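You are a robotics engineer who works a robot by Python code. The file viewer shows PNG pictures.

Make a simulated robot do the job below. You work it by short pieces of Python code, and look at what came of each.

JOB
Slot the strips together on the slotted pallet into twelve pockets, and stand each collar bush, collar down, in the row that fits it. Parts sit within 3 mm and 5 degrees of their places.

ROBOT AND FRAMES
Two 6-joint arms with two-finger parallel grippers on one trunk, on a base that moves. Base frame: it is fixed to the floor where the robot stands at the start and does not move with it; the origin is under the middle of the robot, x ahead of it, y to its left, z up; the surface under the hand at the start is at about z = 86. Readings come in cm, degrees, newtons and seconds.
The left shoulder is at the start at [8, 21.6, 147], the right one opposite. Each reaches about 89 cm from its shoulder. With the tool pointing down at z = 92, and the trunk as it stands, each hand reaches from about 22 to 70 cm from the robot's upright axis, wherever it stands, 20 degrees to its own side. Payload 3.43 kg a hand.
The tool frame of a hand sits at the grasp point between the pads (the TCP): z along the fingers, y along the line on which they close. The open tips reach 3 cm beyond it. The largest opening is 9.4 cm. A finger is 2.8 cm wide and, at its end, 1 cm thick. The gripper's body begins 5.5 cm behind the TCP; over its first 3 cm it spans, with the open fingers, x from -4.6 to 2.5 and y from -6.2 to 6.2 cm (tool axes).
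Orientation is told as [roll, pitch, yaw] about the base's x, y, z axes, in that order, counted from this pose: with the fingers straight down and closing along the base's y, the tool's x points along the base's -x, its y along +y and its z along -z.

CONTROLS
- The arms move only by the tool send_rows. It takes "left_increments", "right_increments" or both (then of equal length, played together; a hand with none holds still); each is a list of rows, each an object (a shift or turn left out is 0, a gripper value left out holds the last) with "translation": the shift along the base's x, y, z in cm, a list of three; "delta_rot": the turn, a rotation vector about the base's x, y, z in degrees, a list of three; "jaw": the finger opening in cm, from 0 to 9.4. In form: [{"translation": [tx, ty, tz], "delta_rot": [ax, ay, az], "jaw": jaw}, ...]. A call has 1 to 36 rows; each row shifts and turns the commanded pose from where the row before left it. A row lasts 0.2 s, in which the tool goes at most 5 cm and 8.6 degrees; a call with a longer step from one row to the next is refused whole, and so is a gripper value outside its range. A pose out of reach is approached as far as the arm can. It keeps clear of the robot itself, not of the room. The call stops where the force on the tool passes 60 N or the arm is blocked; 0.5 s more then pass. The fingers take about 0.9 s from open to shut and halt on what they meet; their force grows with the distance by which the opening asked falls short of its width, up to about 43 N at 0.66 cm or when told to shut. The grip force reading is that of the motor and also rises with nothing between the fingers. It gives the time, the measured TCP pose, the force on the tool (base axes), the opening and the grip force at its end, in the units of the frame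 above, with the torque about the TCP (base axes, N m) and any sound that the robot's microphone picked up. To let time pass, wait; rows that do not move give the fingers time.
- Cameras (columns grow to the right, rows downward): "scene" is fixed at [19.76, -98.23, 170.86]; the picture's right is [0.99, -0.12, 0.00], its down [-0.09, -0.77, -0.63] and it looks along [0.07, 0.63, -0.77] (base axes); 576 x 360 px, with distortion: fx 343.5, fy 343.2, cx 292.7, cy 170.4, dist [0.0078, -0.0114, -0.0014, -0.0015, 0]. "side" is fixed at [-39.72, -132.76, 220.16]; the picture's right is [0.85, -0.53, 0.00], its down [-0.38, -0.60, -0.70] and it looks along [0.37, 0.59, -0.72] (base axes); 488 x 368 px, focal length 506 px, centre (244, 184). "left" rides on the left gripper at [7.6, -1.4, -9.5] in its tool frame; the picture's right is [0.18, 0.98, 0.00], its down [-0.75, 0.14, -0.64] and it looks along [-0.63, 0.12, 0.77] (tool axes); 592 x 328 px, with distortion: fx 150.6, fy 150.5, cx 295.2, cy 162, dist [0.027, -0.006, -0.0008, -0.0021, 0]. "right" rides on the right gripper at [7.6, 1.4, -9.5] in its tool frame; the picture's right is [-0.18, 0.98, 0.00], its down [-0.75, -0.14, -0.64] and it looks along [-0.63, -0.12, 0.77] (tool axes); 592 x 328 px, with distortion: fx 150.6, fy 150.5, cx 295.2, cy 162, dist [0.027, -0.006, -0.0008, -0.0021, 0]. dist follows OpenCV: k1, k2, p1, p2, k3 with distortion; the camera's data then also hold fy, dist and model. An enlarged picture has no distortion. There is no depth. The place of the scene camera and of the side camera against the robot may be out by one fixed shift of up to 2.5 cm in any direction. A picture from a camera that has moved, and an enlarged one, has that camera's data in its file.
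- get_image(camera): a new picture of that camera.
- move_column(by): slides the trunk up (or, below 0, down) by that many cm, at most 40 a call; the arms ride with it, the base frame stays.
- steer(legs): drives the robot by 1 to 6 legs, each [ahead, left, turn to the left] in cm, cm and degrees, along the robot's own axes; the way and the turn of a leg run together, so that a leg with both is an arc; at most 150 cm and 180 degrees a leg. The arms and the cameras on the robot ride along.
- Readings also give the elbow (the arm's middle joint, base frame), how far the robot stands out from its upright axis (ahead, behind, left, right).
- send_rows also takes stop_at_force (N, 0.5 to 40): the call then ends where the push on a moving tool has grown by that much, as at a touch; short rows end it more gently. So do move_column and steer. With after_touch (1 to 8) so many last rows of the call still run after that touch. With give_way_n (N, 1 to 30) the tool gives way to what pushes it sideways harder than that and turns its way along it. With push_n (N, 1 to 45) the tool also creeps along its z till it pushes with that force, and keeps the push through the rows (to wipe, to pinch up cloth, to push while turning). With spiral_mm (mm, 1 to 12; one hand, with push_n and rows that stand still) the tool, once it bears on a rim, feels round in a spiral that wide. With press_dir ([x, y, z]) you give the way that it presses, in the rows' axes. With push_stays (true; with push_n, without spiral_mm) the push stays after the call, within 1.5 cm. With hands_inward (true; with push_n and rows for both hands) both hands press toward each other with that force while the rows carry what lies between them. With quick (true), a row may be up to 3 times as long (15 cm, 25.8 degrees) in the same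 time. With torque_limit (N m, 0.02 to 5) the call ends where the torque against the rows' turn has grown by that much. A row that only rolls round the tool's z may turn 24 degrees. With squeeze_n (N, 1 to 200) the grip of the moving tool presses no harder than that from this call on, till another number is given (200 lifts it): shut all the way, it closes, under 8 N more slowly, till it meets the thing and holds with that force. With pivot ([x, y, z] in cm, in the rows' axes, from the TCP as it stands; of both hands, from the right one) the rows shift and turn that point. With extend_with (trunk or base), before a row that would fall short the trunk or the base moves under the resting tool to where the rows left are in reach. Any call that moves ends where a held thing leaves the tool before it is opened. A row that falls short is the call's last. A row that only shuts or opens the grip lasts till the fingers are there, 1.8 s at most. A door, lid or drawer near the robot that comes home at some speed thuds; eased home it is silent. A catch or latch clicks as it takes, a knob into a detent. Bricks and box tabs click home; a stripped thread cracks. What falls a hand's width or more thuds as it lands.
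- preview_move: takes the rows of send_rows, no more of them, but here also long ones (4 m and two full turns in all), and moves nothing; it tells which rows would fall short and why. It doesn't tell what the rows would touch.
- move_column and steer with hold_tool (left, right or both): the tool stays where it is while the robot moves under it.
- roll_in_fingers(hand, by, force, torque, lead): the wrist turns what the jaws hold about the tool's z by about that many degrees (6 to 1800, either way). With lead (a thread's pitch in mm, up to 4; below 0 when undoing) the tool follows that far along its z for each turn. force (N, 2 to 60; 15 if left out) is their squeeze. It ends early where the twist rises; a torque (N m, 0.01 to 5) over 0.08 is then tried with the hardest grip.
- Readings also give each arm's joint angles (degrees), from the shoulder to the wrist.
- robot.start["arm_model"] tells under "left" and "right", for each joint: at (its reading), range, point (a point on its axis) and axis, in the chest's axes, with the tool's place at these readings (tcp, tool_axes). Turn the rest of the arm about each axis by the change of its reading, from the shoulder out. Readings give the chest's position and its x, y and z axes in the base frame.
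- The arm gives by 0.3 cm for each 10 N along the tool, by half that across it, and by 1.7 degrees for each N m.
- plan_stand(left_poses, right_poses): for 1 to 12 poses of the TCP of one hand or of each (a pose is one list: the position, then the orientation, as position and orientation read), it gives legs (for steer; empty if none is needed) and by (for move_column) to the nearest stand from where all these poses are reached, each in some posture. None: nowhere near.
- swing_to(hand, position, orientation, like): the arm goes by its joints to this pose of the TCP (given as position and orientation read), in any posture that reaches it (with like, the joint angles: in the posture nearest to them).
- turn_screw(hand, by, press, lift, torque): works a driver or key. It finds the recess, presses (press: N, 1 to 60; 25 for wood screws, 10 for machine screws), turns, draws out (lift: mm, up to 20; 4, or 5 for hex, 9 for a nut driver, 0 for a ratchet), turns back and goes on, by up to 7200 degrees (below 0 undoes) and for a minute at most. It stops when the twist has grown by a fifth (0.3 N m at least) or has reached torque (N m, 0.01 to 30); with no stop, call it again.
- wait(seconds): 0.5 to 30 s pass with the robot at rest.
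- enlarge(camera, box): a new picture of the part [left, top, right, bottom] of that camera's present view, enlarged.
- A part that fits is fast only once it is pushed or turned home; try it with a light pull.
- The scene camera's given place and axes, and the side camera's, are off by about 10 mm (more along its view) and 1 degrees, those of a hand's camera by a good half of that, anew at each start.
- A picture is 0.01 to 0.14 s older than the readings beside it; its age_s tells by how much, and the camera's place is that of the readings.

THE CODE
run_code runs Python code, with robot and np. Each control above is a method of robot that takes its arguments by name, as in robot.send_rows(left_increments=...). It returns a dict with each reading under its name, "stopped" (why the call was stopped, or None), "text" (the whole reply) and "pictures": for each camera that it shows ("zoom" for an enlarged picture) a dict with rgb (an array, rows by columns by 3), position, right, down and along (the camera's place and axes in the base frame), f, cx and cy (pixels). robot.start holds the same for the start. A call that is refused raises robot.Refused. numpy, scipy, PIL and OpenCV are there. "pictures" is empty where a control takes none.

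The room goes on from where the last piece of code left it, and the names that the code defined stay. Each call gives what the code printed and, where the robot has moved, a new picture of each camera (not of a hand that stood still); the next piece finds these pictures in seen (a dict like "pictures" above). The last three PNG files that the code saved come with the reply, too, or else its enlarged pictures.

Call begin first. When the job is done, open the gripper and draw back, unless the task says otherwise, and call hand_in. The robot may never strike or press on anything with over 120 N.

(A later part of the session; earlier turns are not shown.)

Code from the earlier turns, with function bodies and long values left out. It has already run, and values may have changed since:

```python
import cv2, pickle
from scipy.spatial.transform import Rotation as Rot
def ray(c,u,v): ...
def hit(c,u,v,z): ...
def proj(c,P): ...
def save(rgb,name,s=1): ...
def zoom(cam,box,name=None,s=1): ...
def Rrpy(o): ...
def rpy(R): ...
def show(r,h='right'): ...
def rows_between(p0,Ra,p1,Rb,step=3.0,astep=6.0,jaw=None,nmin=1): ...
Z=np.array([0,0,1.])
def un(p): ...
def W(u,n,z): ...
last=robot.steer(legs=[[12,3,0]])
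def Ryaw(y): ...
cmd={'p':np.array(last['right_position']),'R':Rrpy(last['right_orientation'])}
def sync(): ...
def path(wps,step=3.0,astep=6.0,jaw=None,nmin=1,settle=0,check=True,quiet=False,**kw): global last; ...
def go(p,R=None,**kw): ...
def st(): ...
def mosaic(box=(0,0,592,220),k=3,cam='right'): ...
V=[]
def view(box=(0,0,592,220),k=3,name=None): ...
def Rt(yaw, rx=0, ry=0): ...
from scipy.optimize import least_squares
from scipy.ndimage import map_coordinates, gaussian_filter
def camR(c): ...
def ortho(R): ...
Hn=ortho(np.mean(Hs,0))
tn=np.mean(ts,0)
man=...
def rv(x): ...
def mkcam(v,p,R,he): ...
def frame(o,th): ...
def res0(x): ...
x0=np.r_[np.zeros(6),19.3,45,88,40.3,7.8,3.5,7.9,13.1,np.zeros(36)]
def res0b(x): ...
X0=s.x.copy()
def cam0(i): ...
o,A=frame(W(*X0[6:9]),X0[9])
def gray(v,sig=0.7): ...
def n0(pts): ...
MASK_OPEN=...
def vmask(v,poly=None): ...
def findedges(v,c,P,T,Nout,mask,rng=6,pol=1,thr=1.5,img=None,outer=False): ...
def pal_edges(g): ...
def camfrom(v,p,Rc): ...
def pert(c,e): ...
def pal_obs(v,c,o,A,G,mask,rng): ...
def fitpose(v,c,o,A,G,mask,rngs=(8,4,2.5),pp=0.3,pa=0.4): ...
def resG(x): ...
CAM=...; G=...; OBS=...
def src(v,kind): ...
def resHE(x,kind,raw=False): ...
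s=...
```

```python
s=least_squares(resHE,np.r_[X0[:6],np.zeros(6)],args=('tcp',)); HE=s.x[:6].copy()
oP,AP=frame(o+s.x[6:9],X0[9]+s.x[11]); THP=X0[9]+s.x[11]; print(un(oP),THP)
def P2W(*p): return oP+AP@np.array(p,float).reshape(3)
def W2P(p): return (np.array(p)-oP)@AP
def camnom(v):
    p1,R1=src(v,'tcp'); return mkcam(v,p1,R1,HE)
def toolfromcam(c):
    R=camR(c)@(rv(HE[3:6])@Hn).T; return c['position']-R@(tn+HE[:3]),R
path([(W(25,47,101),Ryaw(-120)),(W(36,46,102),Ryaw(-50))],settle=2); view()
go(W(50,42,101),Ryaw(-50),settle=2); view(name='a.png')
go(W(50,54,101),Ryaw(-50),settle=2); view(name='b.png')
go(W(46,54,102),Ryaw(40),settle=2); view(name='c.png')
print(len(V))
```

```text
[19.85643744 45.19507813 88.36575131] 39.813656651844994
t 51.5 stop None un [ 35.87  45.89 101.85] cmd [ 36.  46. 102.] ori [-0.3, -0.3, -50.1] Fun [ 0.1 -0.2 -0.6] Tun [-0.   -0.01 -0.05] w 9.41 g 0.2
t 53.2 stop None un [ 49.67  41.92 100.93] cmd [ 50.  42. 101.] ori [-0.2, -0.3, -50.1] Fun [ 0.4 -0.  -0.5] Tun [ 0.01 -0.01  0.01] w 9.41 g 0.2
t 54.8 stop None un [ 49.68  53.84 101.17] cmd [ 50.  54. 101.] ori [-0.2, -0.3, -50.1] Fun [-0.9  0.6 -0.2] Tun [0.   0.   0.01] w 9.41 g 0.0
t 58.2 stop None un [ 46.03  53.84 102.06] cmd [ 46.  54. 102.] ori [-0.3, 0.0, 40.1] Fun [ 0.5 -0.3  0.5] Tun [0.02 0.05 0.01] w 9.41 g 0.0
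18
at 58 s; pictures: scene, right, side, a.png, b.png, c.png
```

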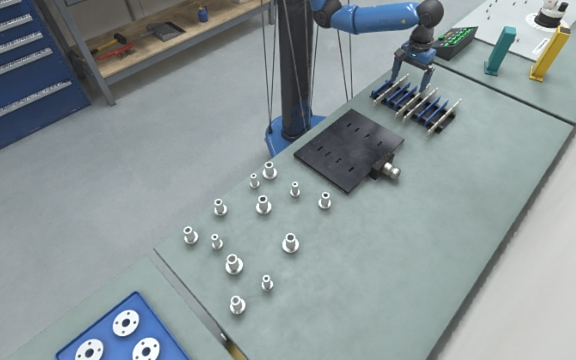

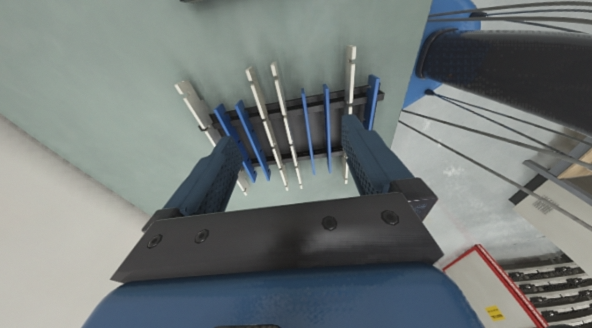

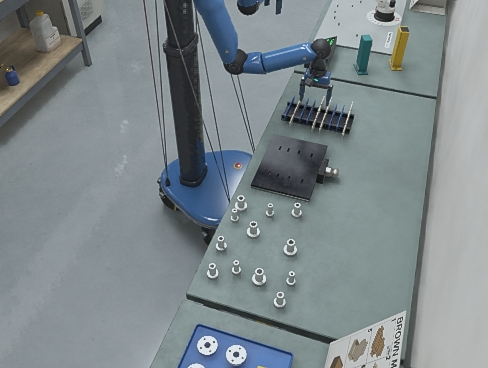

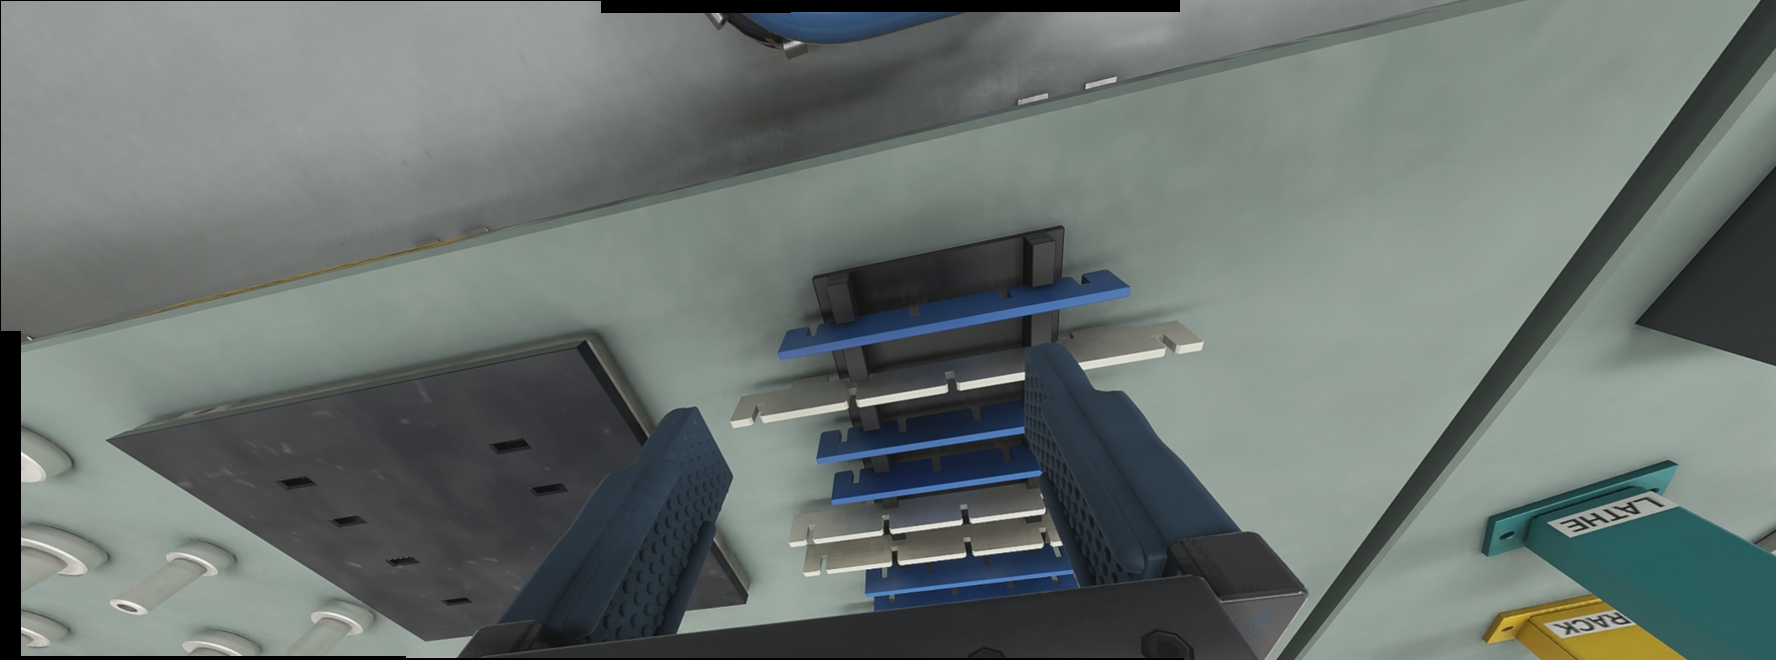

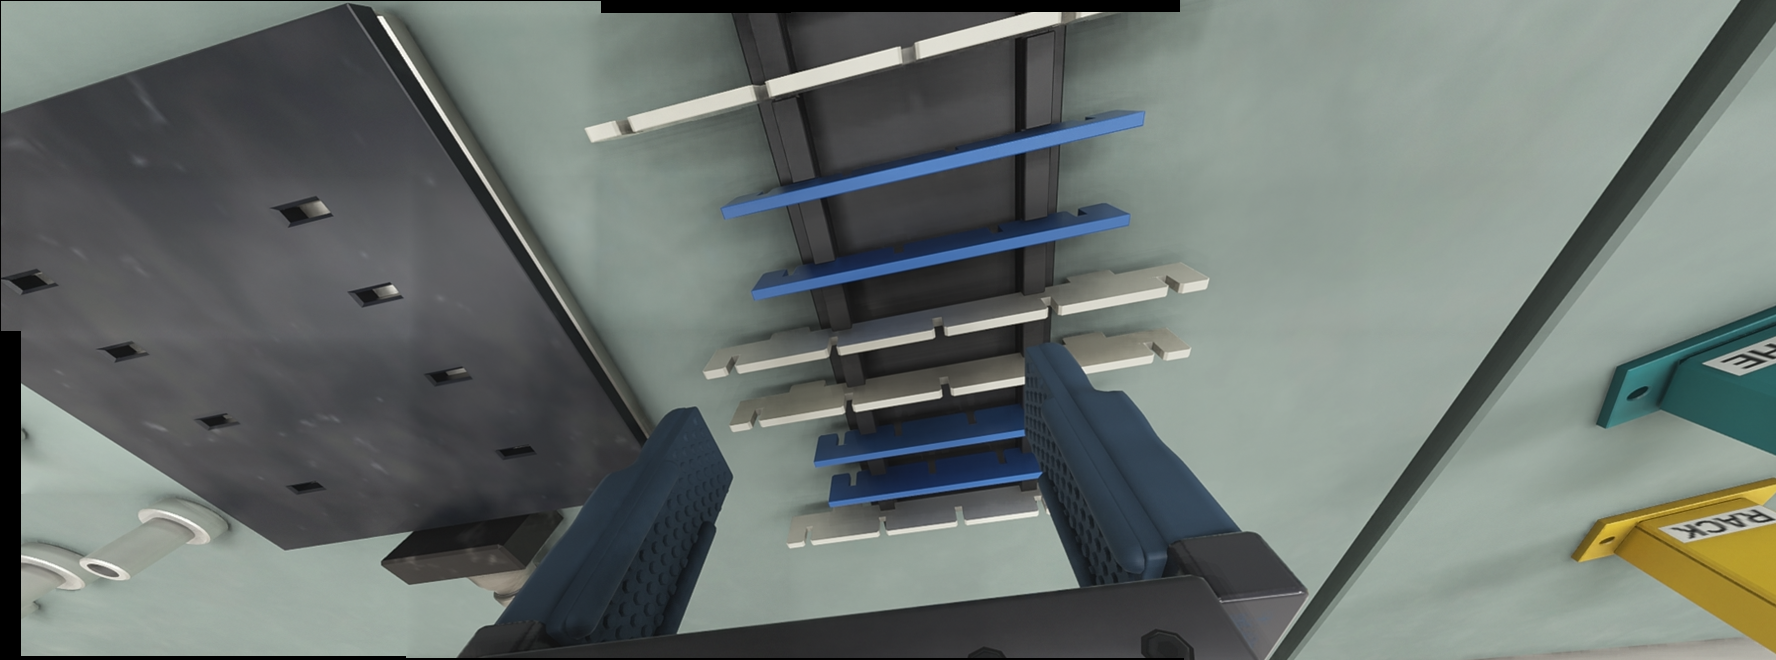

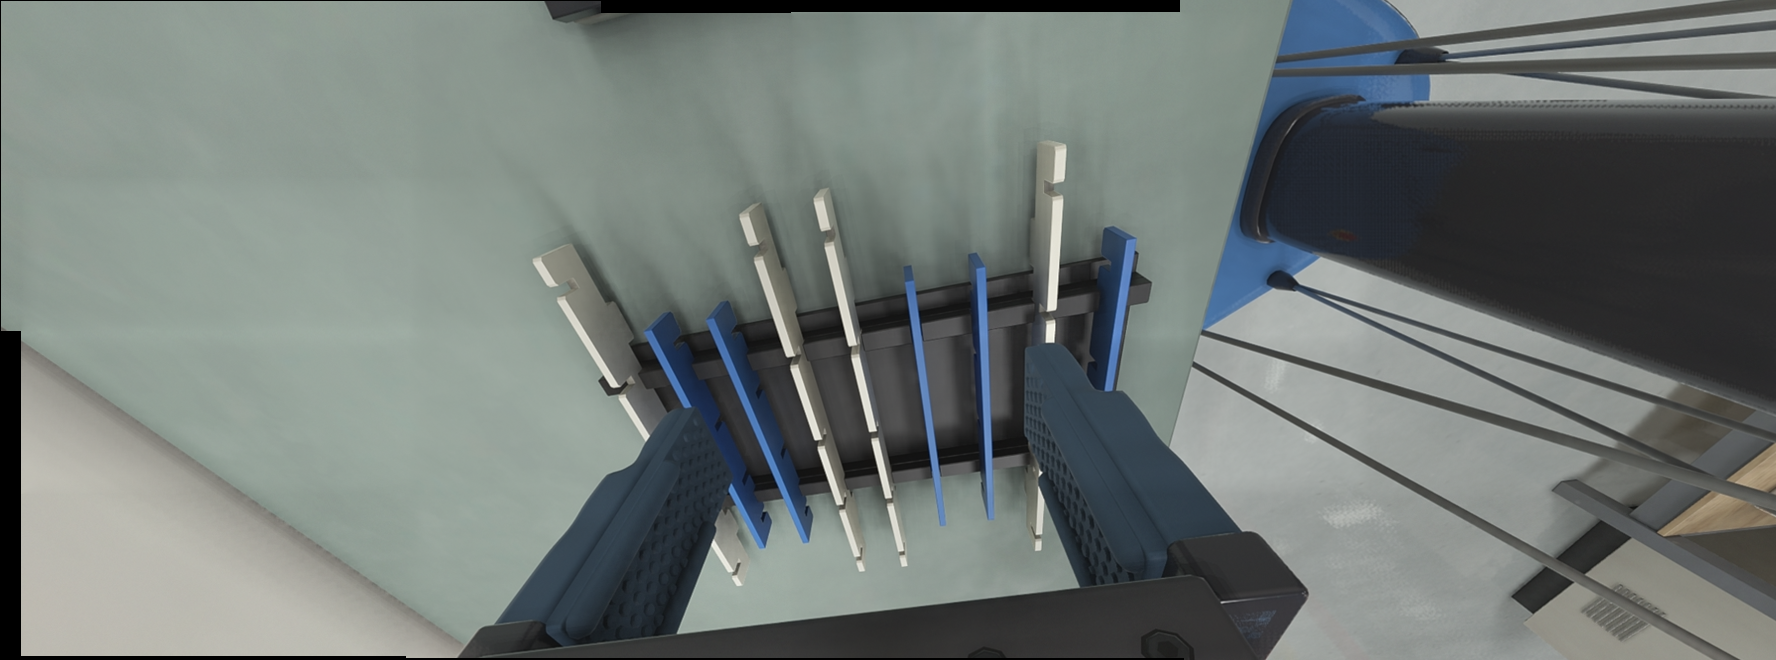

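```python
def locate(v,mask=None,rngs=(8,4,2.5),pp=0.15,pa=0.2,verbose=True):
    c0=camnom(v); c,ob,r=fitpose(v,c0,oP,AP,G,vmask(v) if mask is None else mask,rngs,pp,pa); v['c']=c
    if verbose: print('loc n',len(ob[0]),'res',round(r,2),'dp',un(c['position']-c0['position']).round(2),'dr',un(Rot.from_matrix(camR(c)@camR(c0).T).as_rotvec(degrees=True)).round(2))
    return c
for i in (0,1,14,15,16): locate(V[i])
V[17]['c']=camnom(V[17])
def tri(obs):
    Aa=np.zeros((3,3));b=np.zeros(3)
    for c,q in obs:
        d=ray(c,*q); M=np.eye(3)-np.outer(d,d); Aa+=M; b+=M@c['position']
    p=np.linalg.solve(Aa,b); return p,[np.linalg.norm(proj(c,p)[0]-q).round(1) for c,q in obs]
C=lambda i:V[i]['c']
for ob in [[(15,(732,424)),(16,(589,135)),(17,(1054,146))],[(15,(818,461)),(16,(723,214)),(17,(979,268))],[(15,(791,543)),(16,(706,375)),(17,(819,197))],[(15,(1204,346)),(17,(1038,549))],[(16,(1208,283)),(17,(903,565))],[(16,(1144,119)),(17,(991,518))],[(15,(779,356)),(17,(1125,240))]]:
    p,e=tri([(C(i),q) for i,q in ob]); print(W2P(p).round(2),e)
save(V[14]['rgb'],'a.png')
```

```text
loc n 159 res 0.07 dp [ 0.07  0.04 -0.04] dr [ 0.1  -0.01 -0.05]
loc n 137 res 0.13 dp [ 0.06  0.04 -0.04] dr [0.13 0.03 0.05]
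loc n 146 res 0.1 dp [ 0.04  0.04 -0.01] dr [0.08 0.02 0.03]
loc n 134 res 0.09 dp [ 0.06 -0.03 -0.02] dr [ 0.05 -0.02 -0.12]
loc n 155 res 0.07 dp [0.09 0.09 0.05] dr [ 0.14  0.   -0.09]
[21.62  0.09  1.55] [np.float64(0.4), np.float64(3.5), np.float64(2.5)]
[25.35  3.14  1.73] [np.float64(0.4), np.float64(0.8), np.float64(0.4)]
[21.68  9.32  1.62] [np.float64(1.1), np.float64(1.0), np.float64(2.5)]
[44.43  0.01  1.69] [np.float64(1.9), np.float64(1.1)]
[44.61  9.45  1.44] [np.float64(0.8), np.float64(0.5)]
[40.8   3.12  1.63] [np.float64(1.0), np.float64(0.5)]
[25.33 -2.97  1.59] [np.float64(1.8), np.float64(2.4)]
at 58 s; pictures: a.png
```

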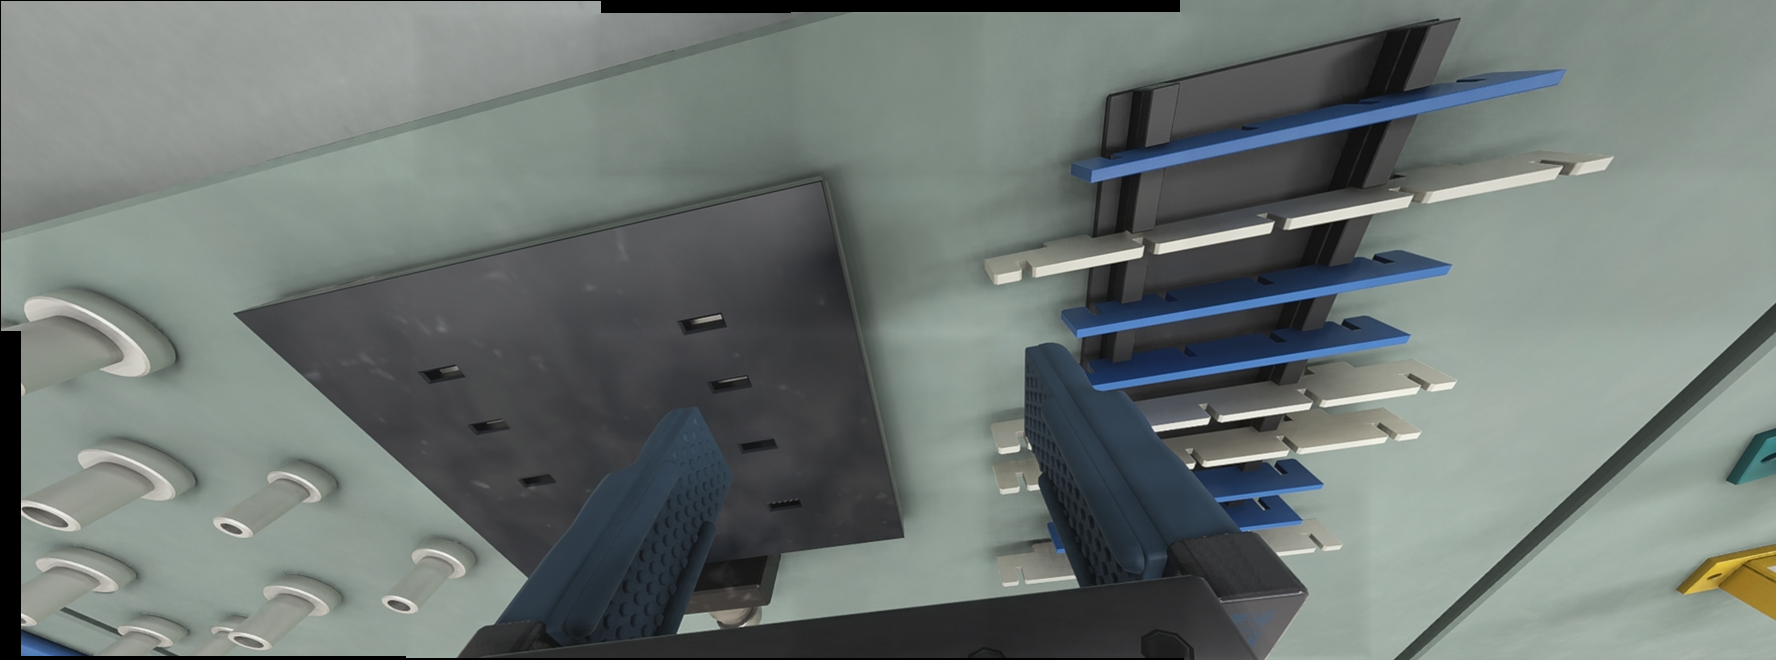

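```python
def rect(v,o3,ex,ey,xr,yr,res=60,grid=1.0,c=None,label=None,gain=1.0):
    c=v['c'] if c is None else c
    xs=np.arange(xr[0],xr[1],1/res); ys=np.arange(yr[1],yr[0],-1/res)
    XX,YY=np.meshgrid(xs,ys); Pw=np.array(o3)+XX[...,None]*np.array(ex)+YY[...,None]*np.array(ey)
    q=proj(c,Pw.reshape(-1,3)).reshape(*XX.shape,2).astype(np.float32)
    im=cv2.remap(v['rgb'],q[...,0],q[...,1],cv2.INTER_CUBIC)
    if gain!=1: im=np.clip(im*gain,0,255).astype(np.uint8)
    if grid:
        for x in np.arange(np.ceil(xr[0]/grid)*grid,xr[1],grid):
            px=int(round((x-xr[0])*res))
            cv2.putText(im,'%g'%round(x,2),(px-6,10),0,0.35,(255,0,0),1)
            for y in np.arange(np.ceil(yr[0]/grid)*grid,yr[1],grid):
                py=int(round((yr[1]-y)*res)); cv2.drawMarker(im,(px,py),(255,0,0),cv2.MARKER_CROSS,5,1)
        for y in np.arange(np.ceil(yr[0]/grid)*grid,yr[1],grid):
            cv2.putText(im,'%g'%round(y,2),(0,int(round((yr[1]-y)*res))+4),0,0.35,(255,0,0),1)
    if label: cv2.putText(im,label,(30,28),0,0.55,(255,255,0),2)
    return im
eU,eN=AP[:,0],AP[:,1]
ims=[]
for k,vi in [(0,15),(1,15),(2,14),(3,14),(4,16),(5,14),(6,0),(7,0),(8,0)]:
    n=-3.0+3.1*k
    ims.append(rect(V[vi],P2W(33.05,n-0.2,0),eU,Z,(-12.5,12.5),(-2.4,2.3),res=55,label=str(k)))
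save(np.vstack(ims[:5]),'a.png'); save(np.vstack(ims[5:]),'b.png')
save(np.hstack([rect(V[i],P2W(33.05,0,1.65),eU,eN,(-12.5,12.5),(-5,24),res=36) for i in (16,17)]),'c.png')
```

```text
at 58 s; pictures: a.png, b.png, c.png
```

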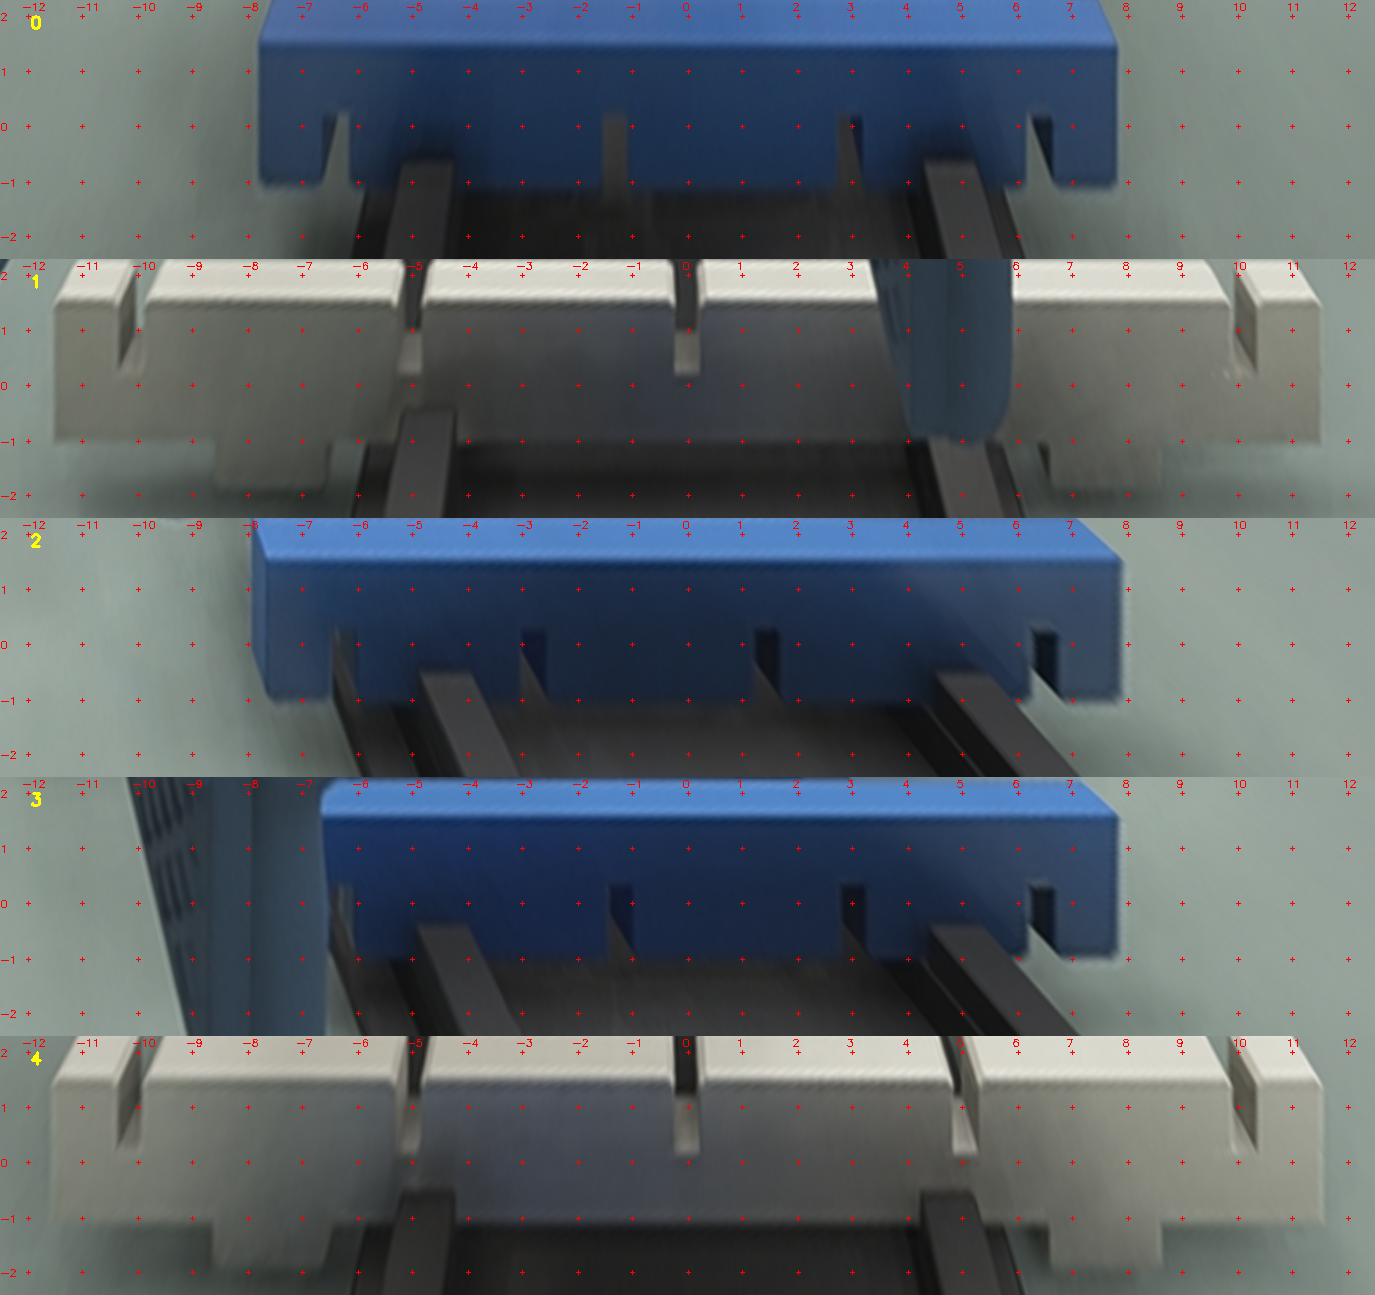

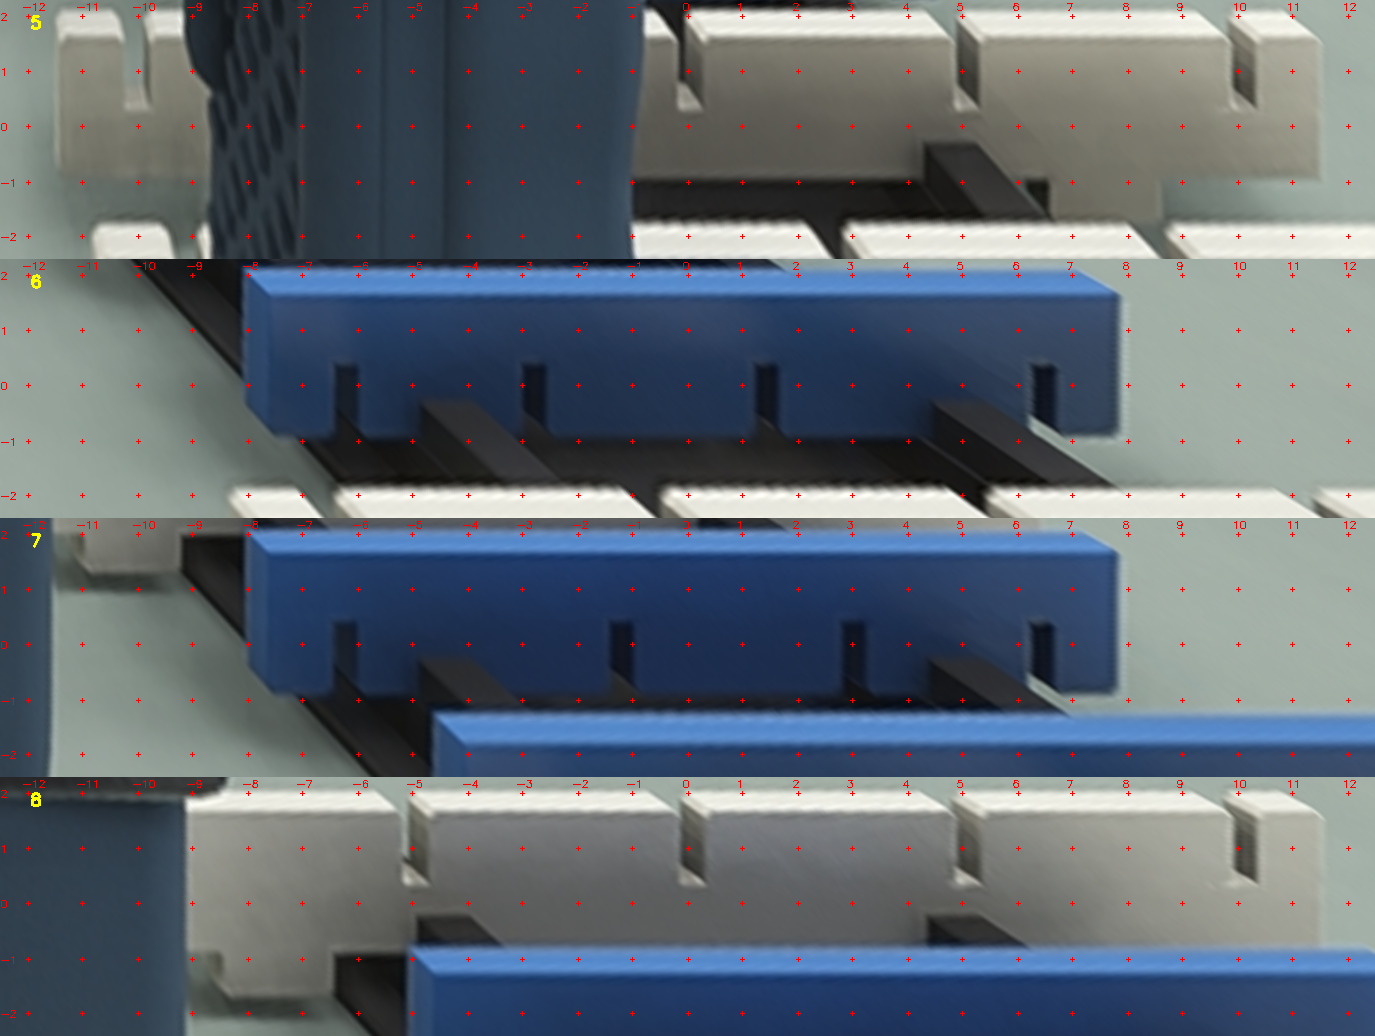

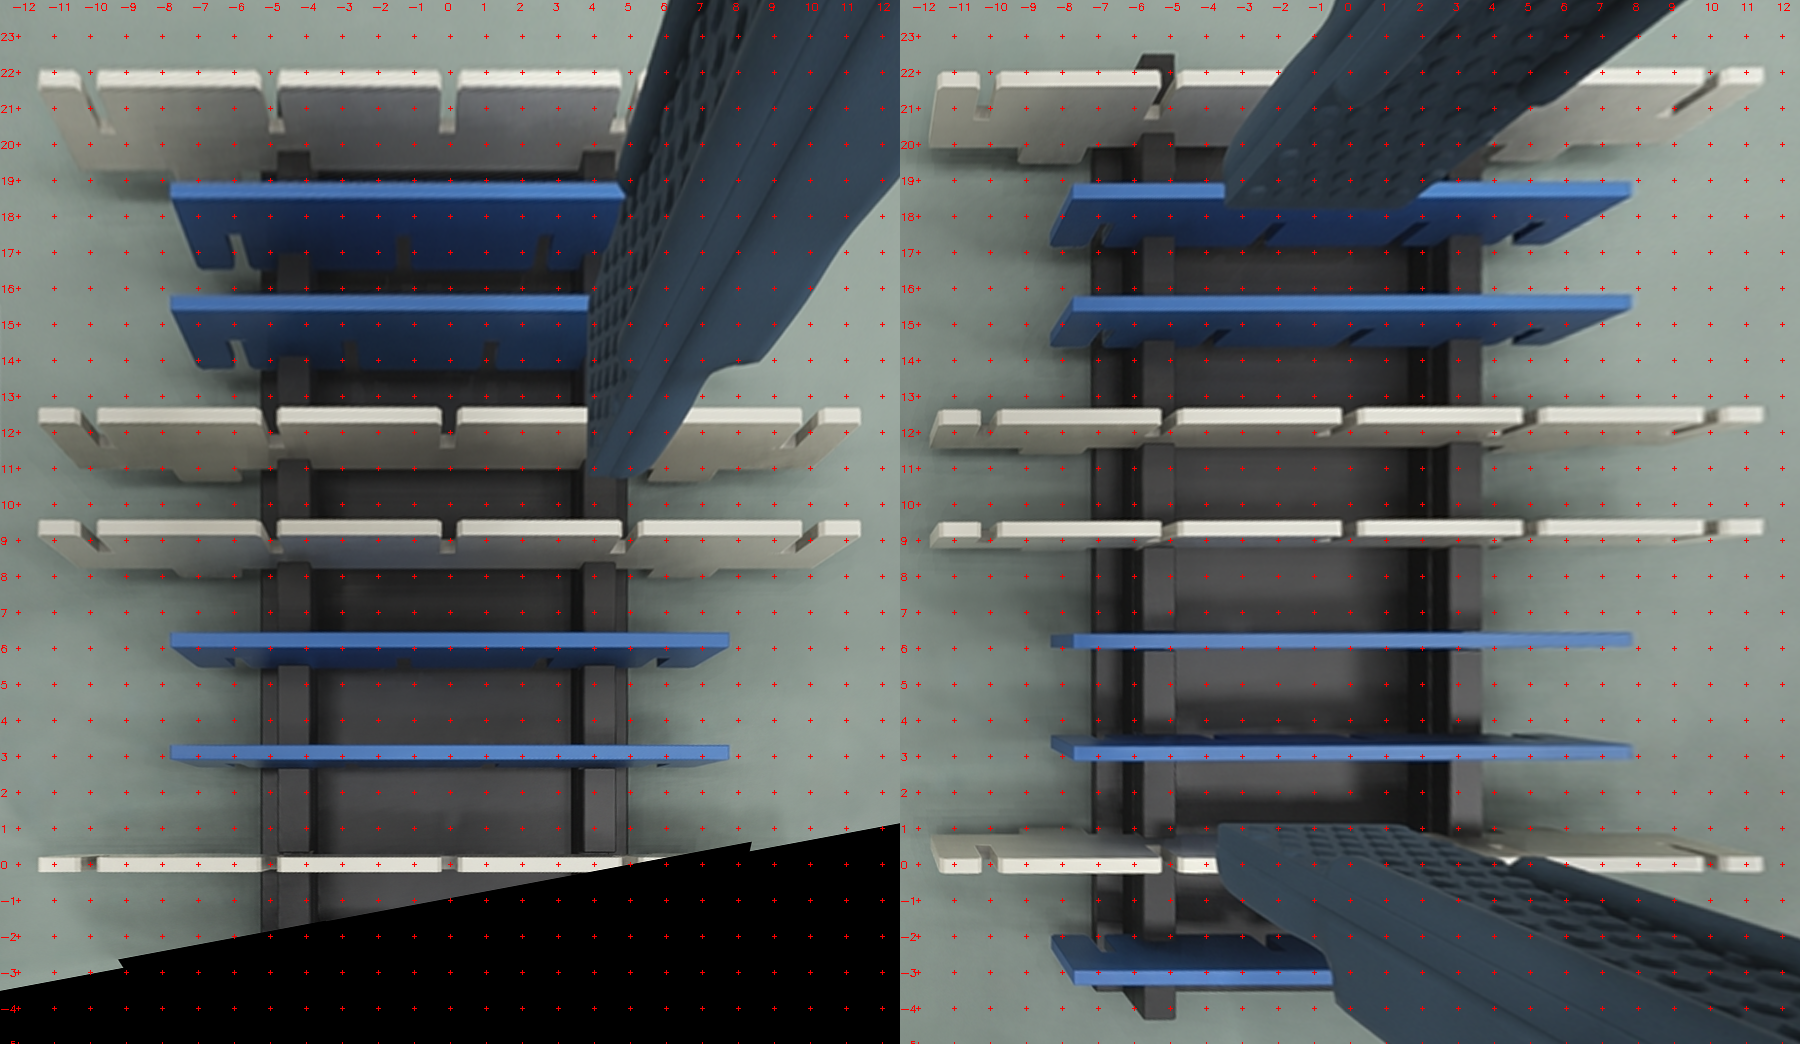

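```python
def jaw(w,n=1,**kw):
    global last
    last=robot.send_rows(right_increments=[{'jaw':float(w)}]+[{'translation':[0,0,0]}]*(n-1),**kw); st(); return last
YW=THP
go(P2W(31,21.8,10),Ryaw(YW),settle=2)
FV=[]
for w in (9.4,5.0,1.6):
    if w!=9.4: jaw(w,3)
    FV.append(view((200,95,400,205),k=6))
for v,nm in zip(FV,'abc'): save(v['rgb'],nm+'.png')
```

```text
t 60.1 stop None un [50.24 67.7  98.55] cmd [50.4  67.63 98.37] ori [-0.1, -0.2, 39.7] Fun [ 0.2  0.2 -0.7] Tun [ 0.02  0.01 -0.02] w 9.41 g 0.0
t 61.5 stop None un [50.21 67.7  98.55] cmd [50.4  67.63 98.37] ori [-0.1, -0.2, 39.7] Fun [-0.1  0.3 -0.8] Tun [-0.01  0.01  0.01] w 5.03 g 0.0
t 62.9 stop None un [50.23 67.73 98.51] cmd [50.4  67.63 98.37] ori [-0.1, -0.2, 39.7] Fun [-0.1 -0.2 -0.5] Tun [-0.01  0.    0.  ] w 1.67 g 0.0
at 63 s; pictures: scene, right, side, a.png, b.png, c.png
```

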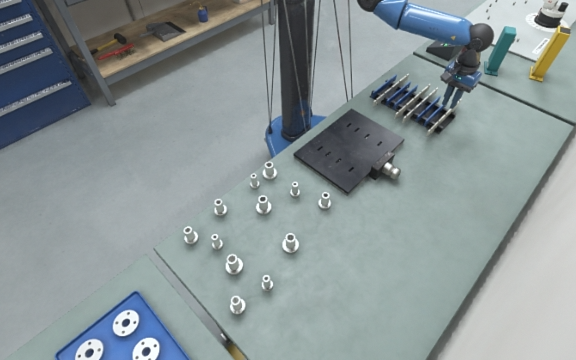

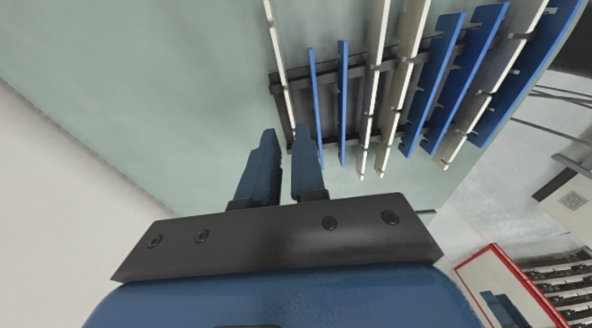

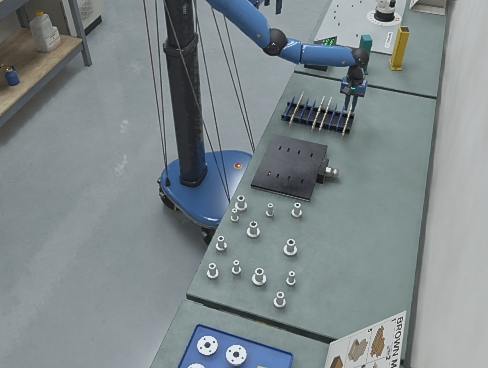

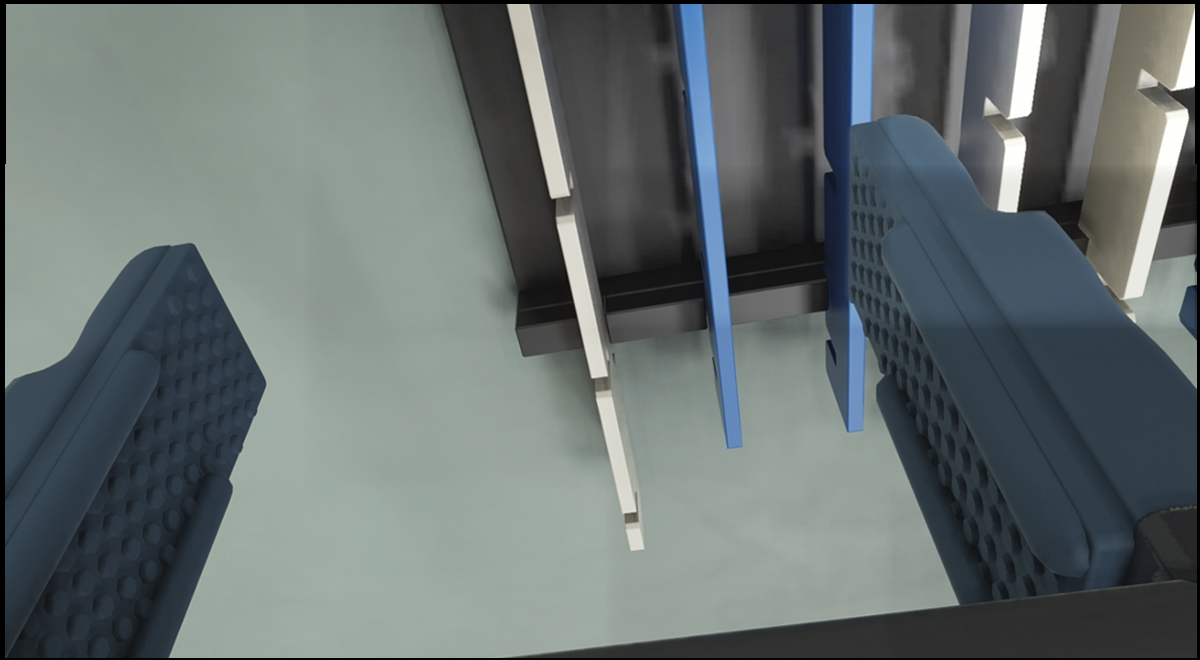

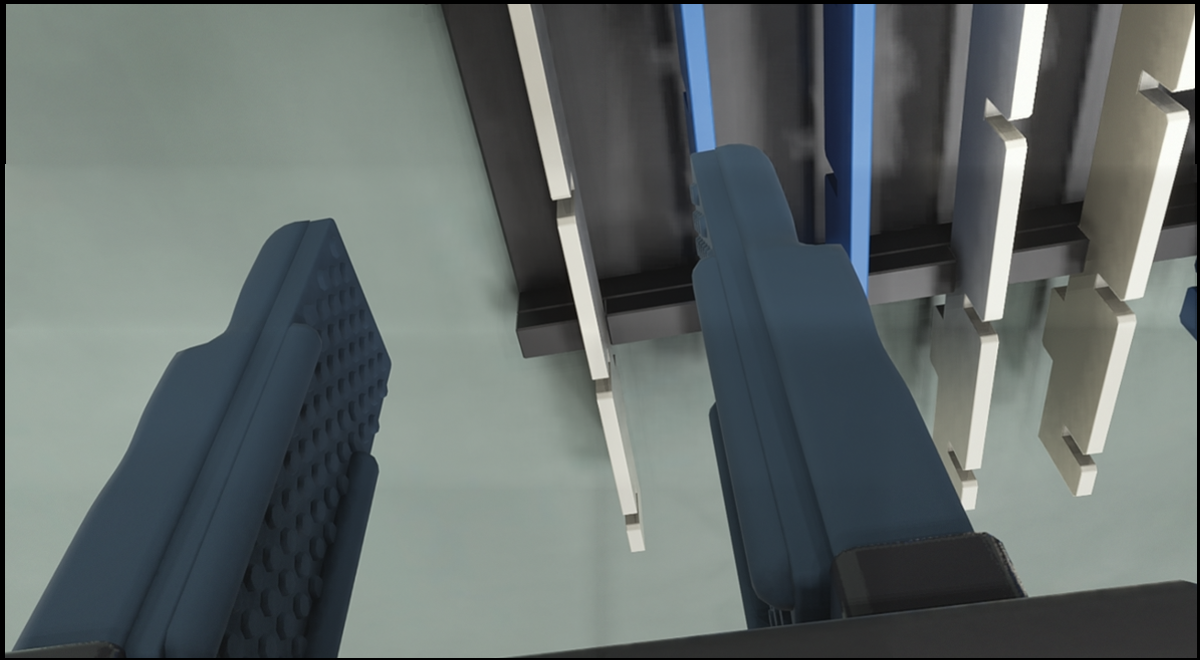

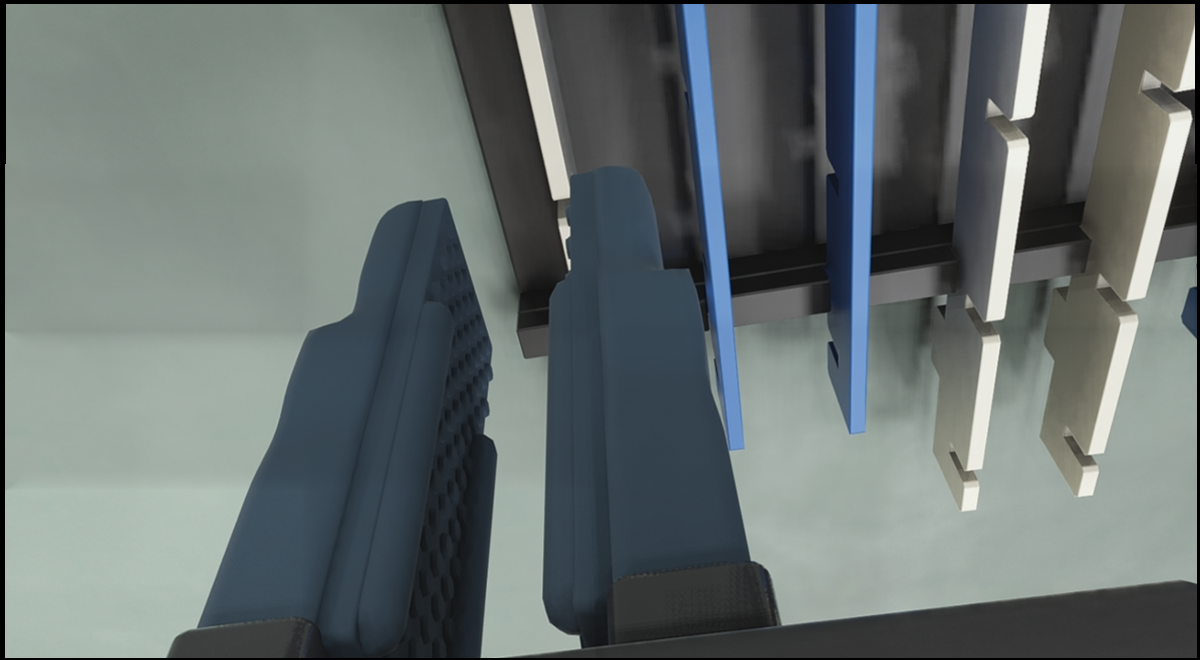

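```python
def camtool(v): return mkcam(v,np.zeros(3),np.eye(3),HE)
ws=[9.41,5.03,1.67]
Lp=[(190,243),(331,218),(444,198)];Rp=[(851,126),(692,154),(571,174)];Lf=[(266,384),(391,363)]
def f(x):
    out=[]; ey=np.array([x[5],1,x[6]])
    for v,w,l,r in zip(FV,ws,Lp,Rp):
        c=camtool(v); out+=list(proj(c,x[:3]-ey*(w/2+x[3]))[0]-l)+list(proj(c,x[:3]+ey*(w/2+x[3]))[0]-r)
    for v,w,l in zip(FV,ws,Lf): out+=list(proj(camtool(v),np.array([x[4],x[1],x[2]])-ey*(w/2+x[3]))[0]-l)
    return out
s=least_squares(f,[1.2,0,3,0,-1.2,0,0]); print(s.x.round(3),np.round(s.fun,1))
```

```text
[ 1.35   0.024  2.791  0.098 -1.392 -0.001  0.006] [ 0.6 -0.4  0.3 -0.5  0.9 -0.4 -1.1 -0.1 -0.2 -0.3  1.   1.  -1.2 -0.2 -0.4  1. ]
at 63 s; pictures: none, as the robot has not moved
```

```python
go(P2W(33.05,21.8,5.6),Ryaw(YW),settle=3)
v=view((220,0,400,205),k=6); v['c']=camnom(v)
EX,EY,EZ=np.eye(3)
def overlay(v,segs,c=None,col=(255,0,0),im=None):
    c=v['c'] if c is None else c
    im=v['rgb'].copy() if im is None else im
    for a,b in segs:
        Pp=np.linspace(a,b,12); ok=(Pp-c['position'])@c['along']>1
        q=proj(c,Pp[ok])
        if len(q)>1: cv2.polylines(im,[(q*16).astype(np.int32)],False,col,1,cv2.LINE_AA,4)
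    return im
# tool-frame top view of the plane of the strip tops
p,R=toolfromcam(v['c']); h=W2P(p)[2]-1.6; print('height',h,W2P(p))
im=rect(v,np.array([0,0,h]),-EX,EY,(-9,13),(-2,4.5),res=70,c=camtool(v)); save(im,'b.png'); save(v['rgb'],'a.png')
```

```text
t 64.0 stop None un [52.26 67.61 94.19] cmd [52.45 67.67 93.97] ori [-0.3, -0.3, 39.6] Fun [-0.2 -0.3  0.4] Tun [-0.02 -0.01  0.01] w 1.67 g 0.1
height 4.22424868818498 [32.86296495 21.74076837  5.82424869]
at 64 s; pictures: scene, right, side, b.png, a.png
```

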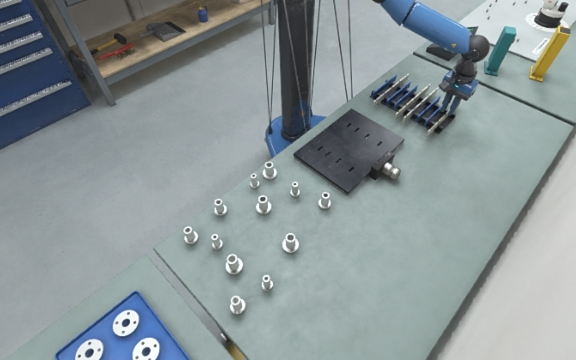

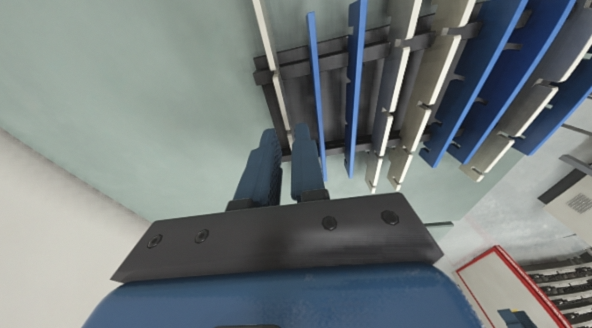

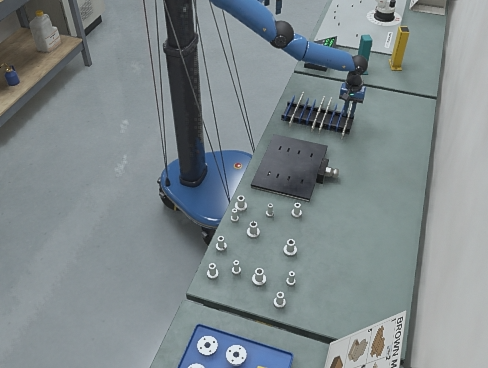

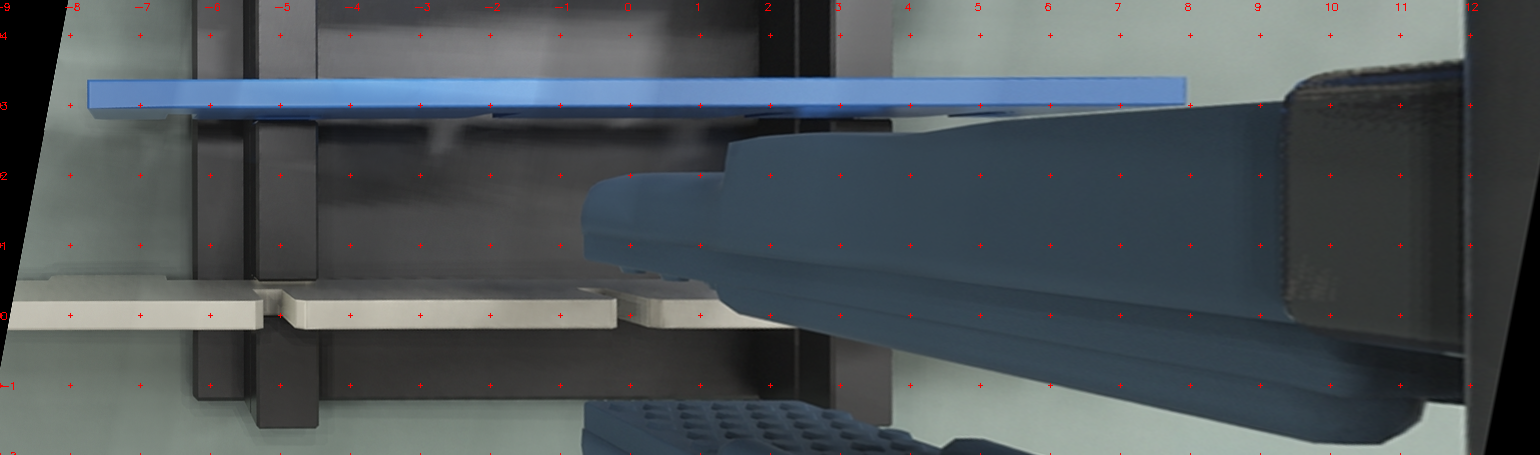

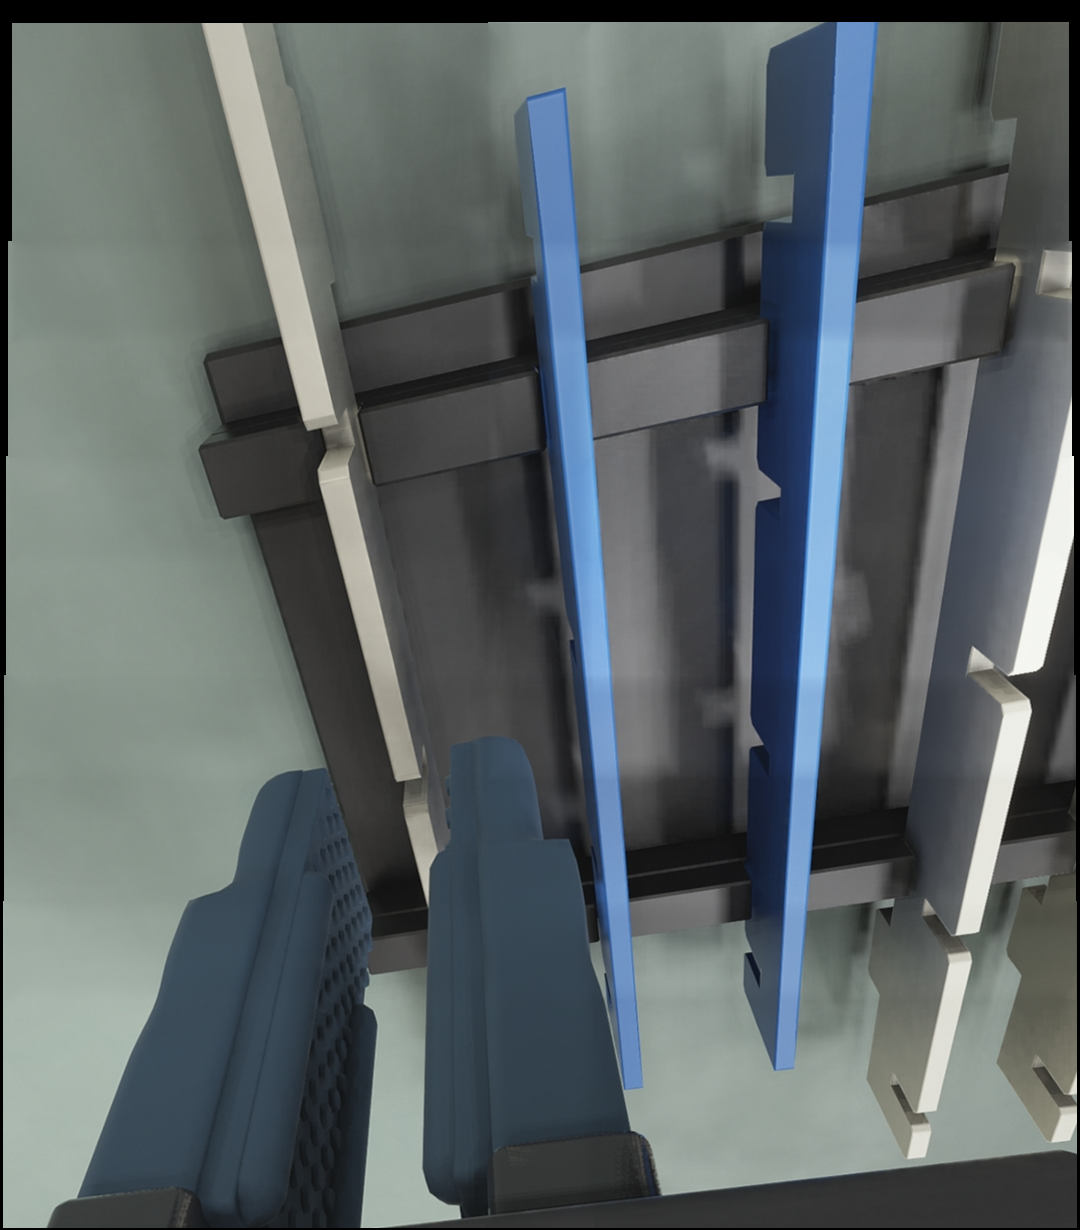

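```python
def rel(d,dR=None,**kw):
    """relative move in pallet axes"""
    return go(cmd['p']+AP@np.array(d,float), cmd['R'] if dR is None else dR@cmd['R'],**kw)
rel([0.1,0,-3.08],step=1,stop_at_force=8)
if not last['stopped']:
    jaw(0,3)
    rel([0,0,1.2],step=0.4,stop_at_force=10)
    if not last['stopped']: rel([0,0,4],step=1,settle=2)
v=view((220,0,400,205),k=6); save(v['rgb'],'a.png')
zoom('scene',[400,70,496,140],'b.png',2)
```

```text
Traceback (most recent call last):
  File "code23", line 5, in <module>
    rel([0.1,0,-3.08],step=1,stop_at_force=8)
    ~~~^^^^^^^^^^^^^^^^^^^^^^^^^^^^^^^^^^^^^^
  File "code23", line 4, in rel
    return go(cmd['p']+AP@np.array(d,float), cmd['R'] if dR is None else dR@cmd['R'],**kw)
  File "code9", line 30, in go
    def go(p,R=None,**kw): return path([(p,R)],**kw)
                                  ~~~~^^^^^^^^^^^^^^
  File "code9", line 21, in path
    if 'every row is in reach' not in t: raise RuntimeError(t)
                                         ^^^^^^^^^^^^^^^^^^^^^
RuntimeError: right hand would fall short: row 3, 4 (row 3: the arm is stretched; short by 0.8 cm and 0.0 degrees; the last pose is in reach with the trunk moved by -15.0 cm; with extend_with the robot looks for a place from which the rows are in reach)
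at 64 s; pictures: scene, side
```

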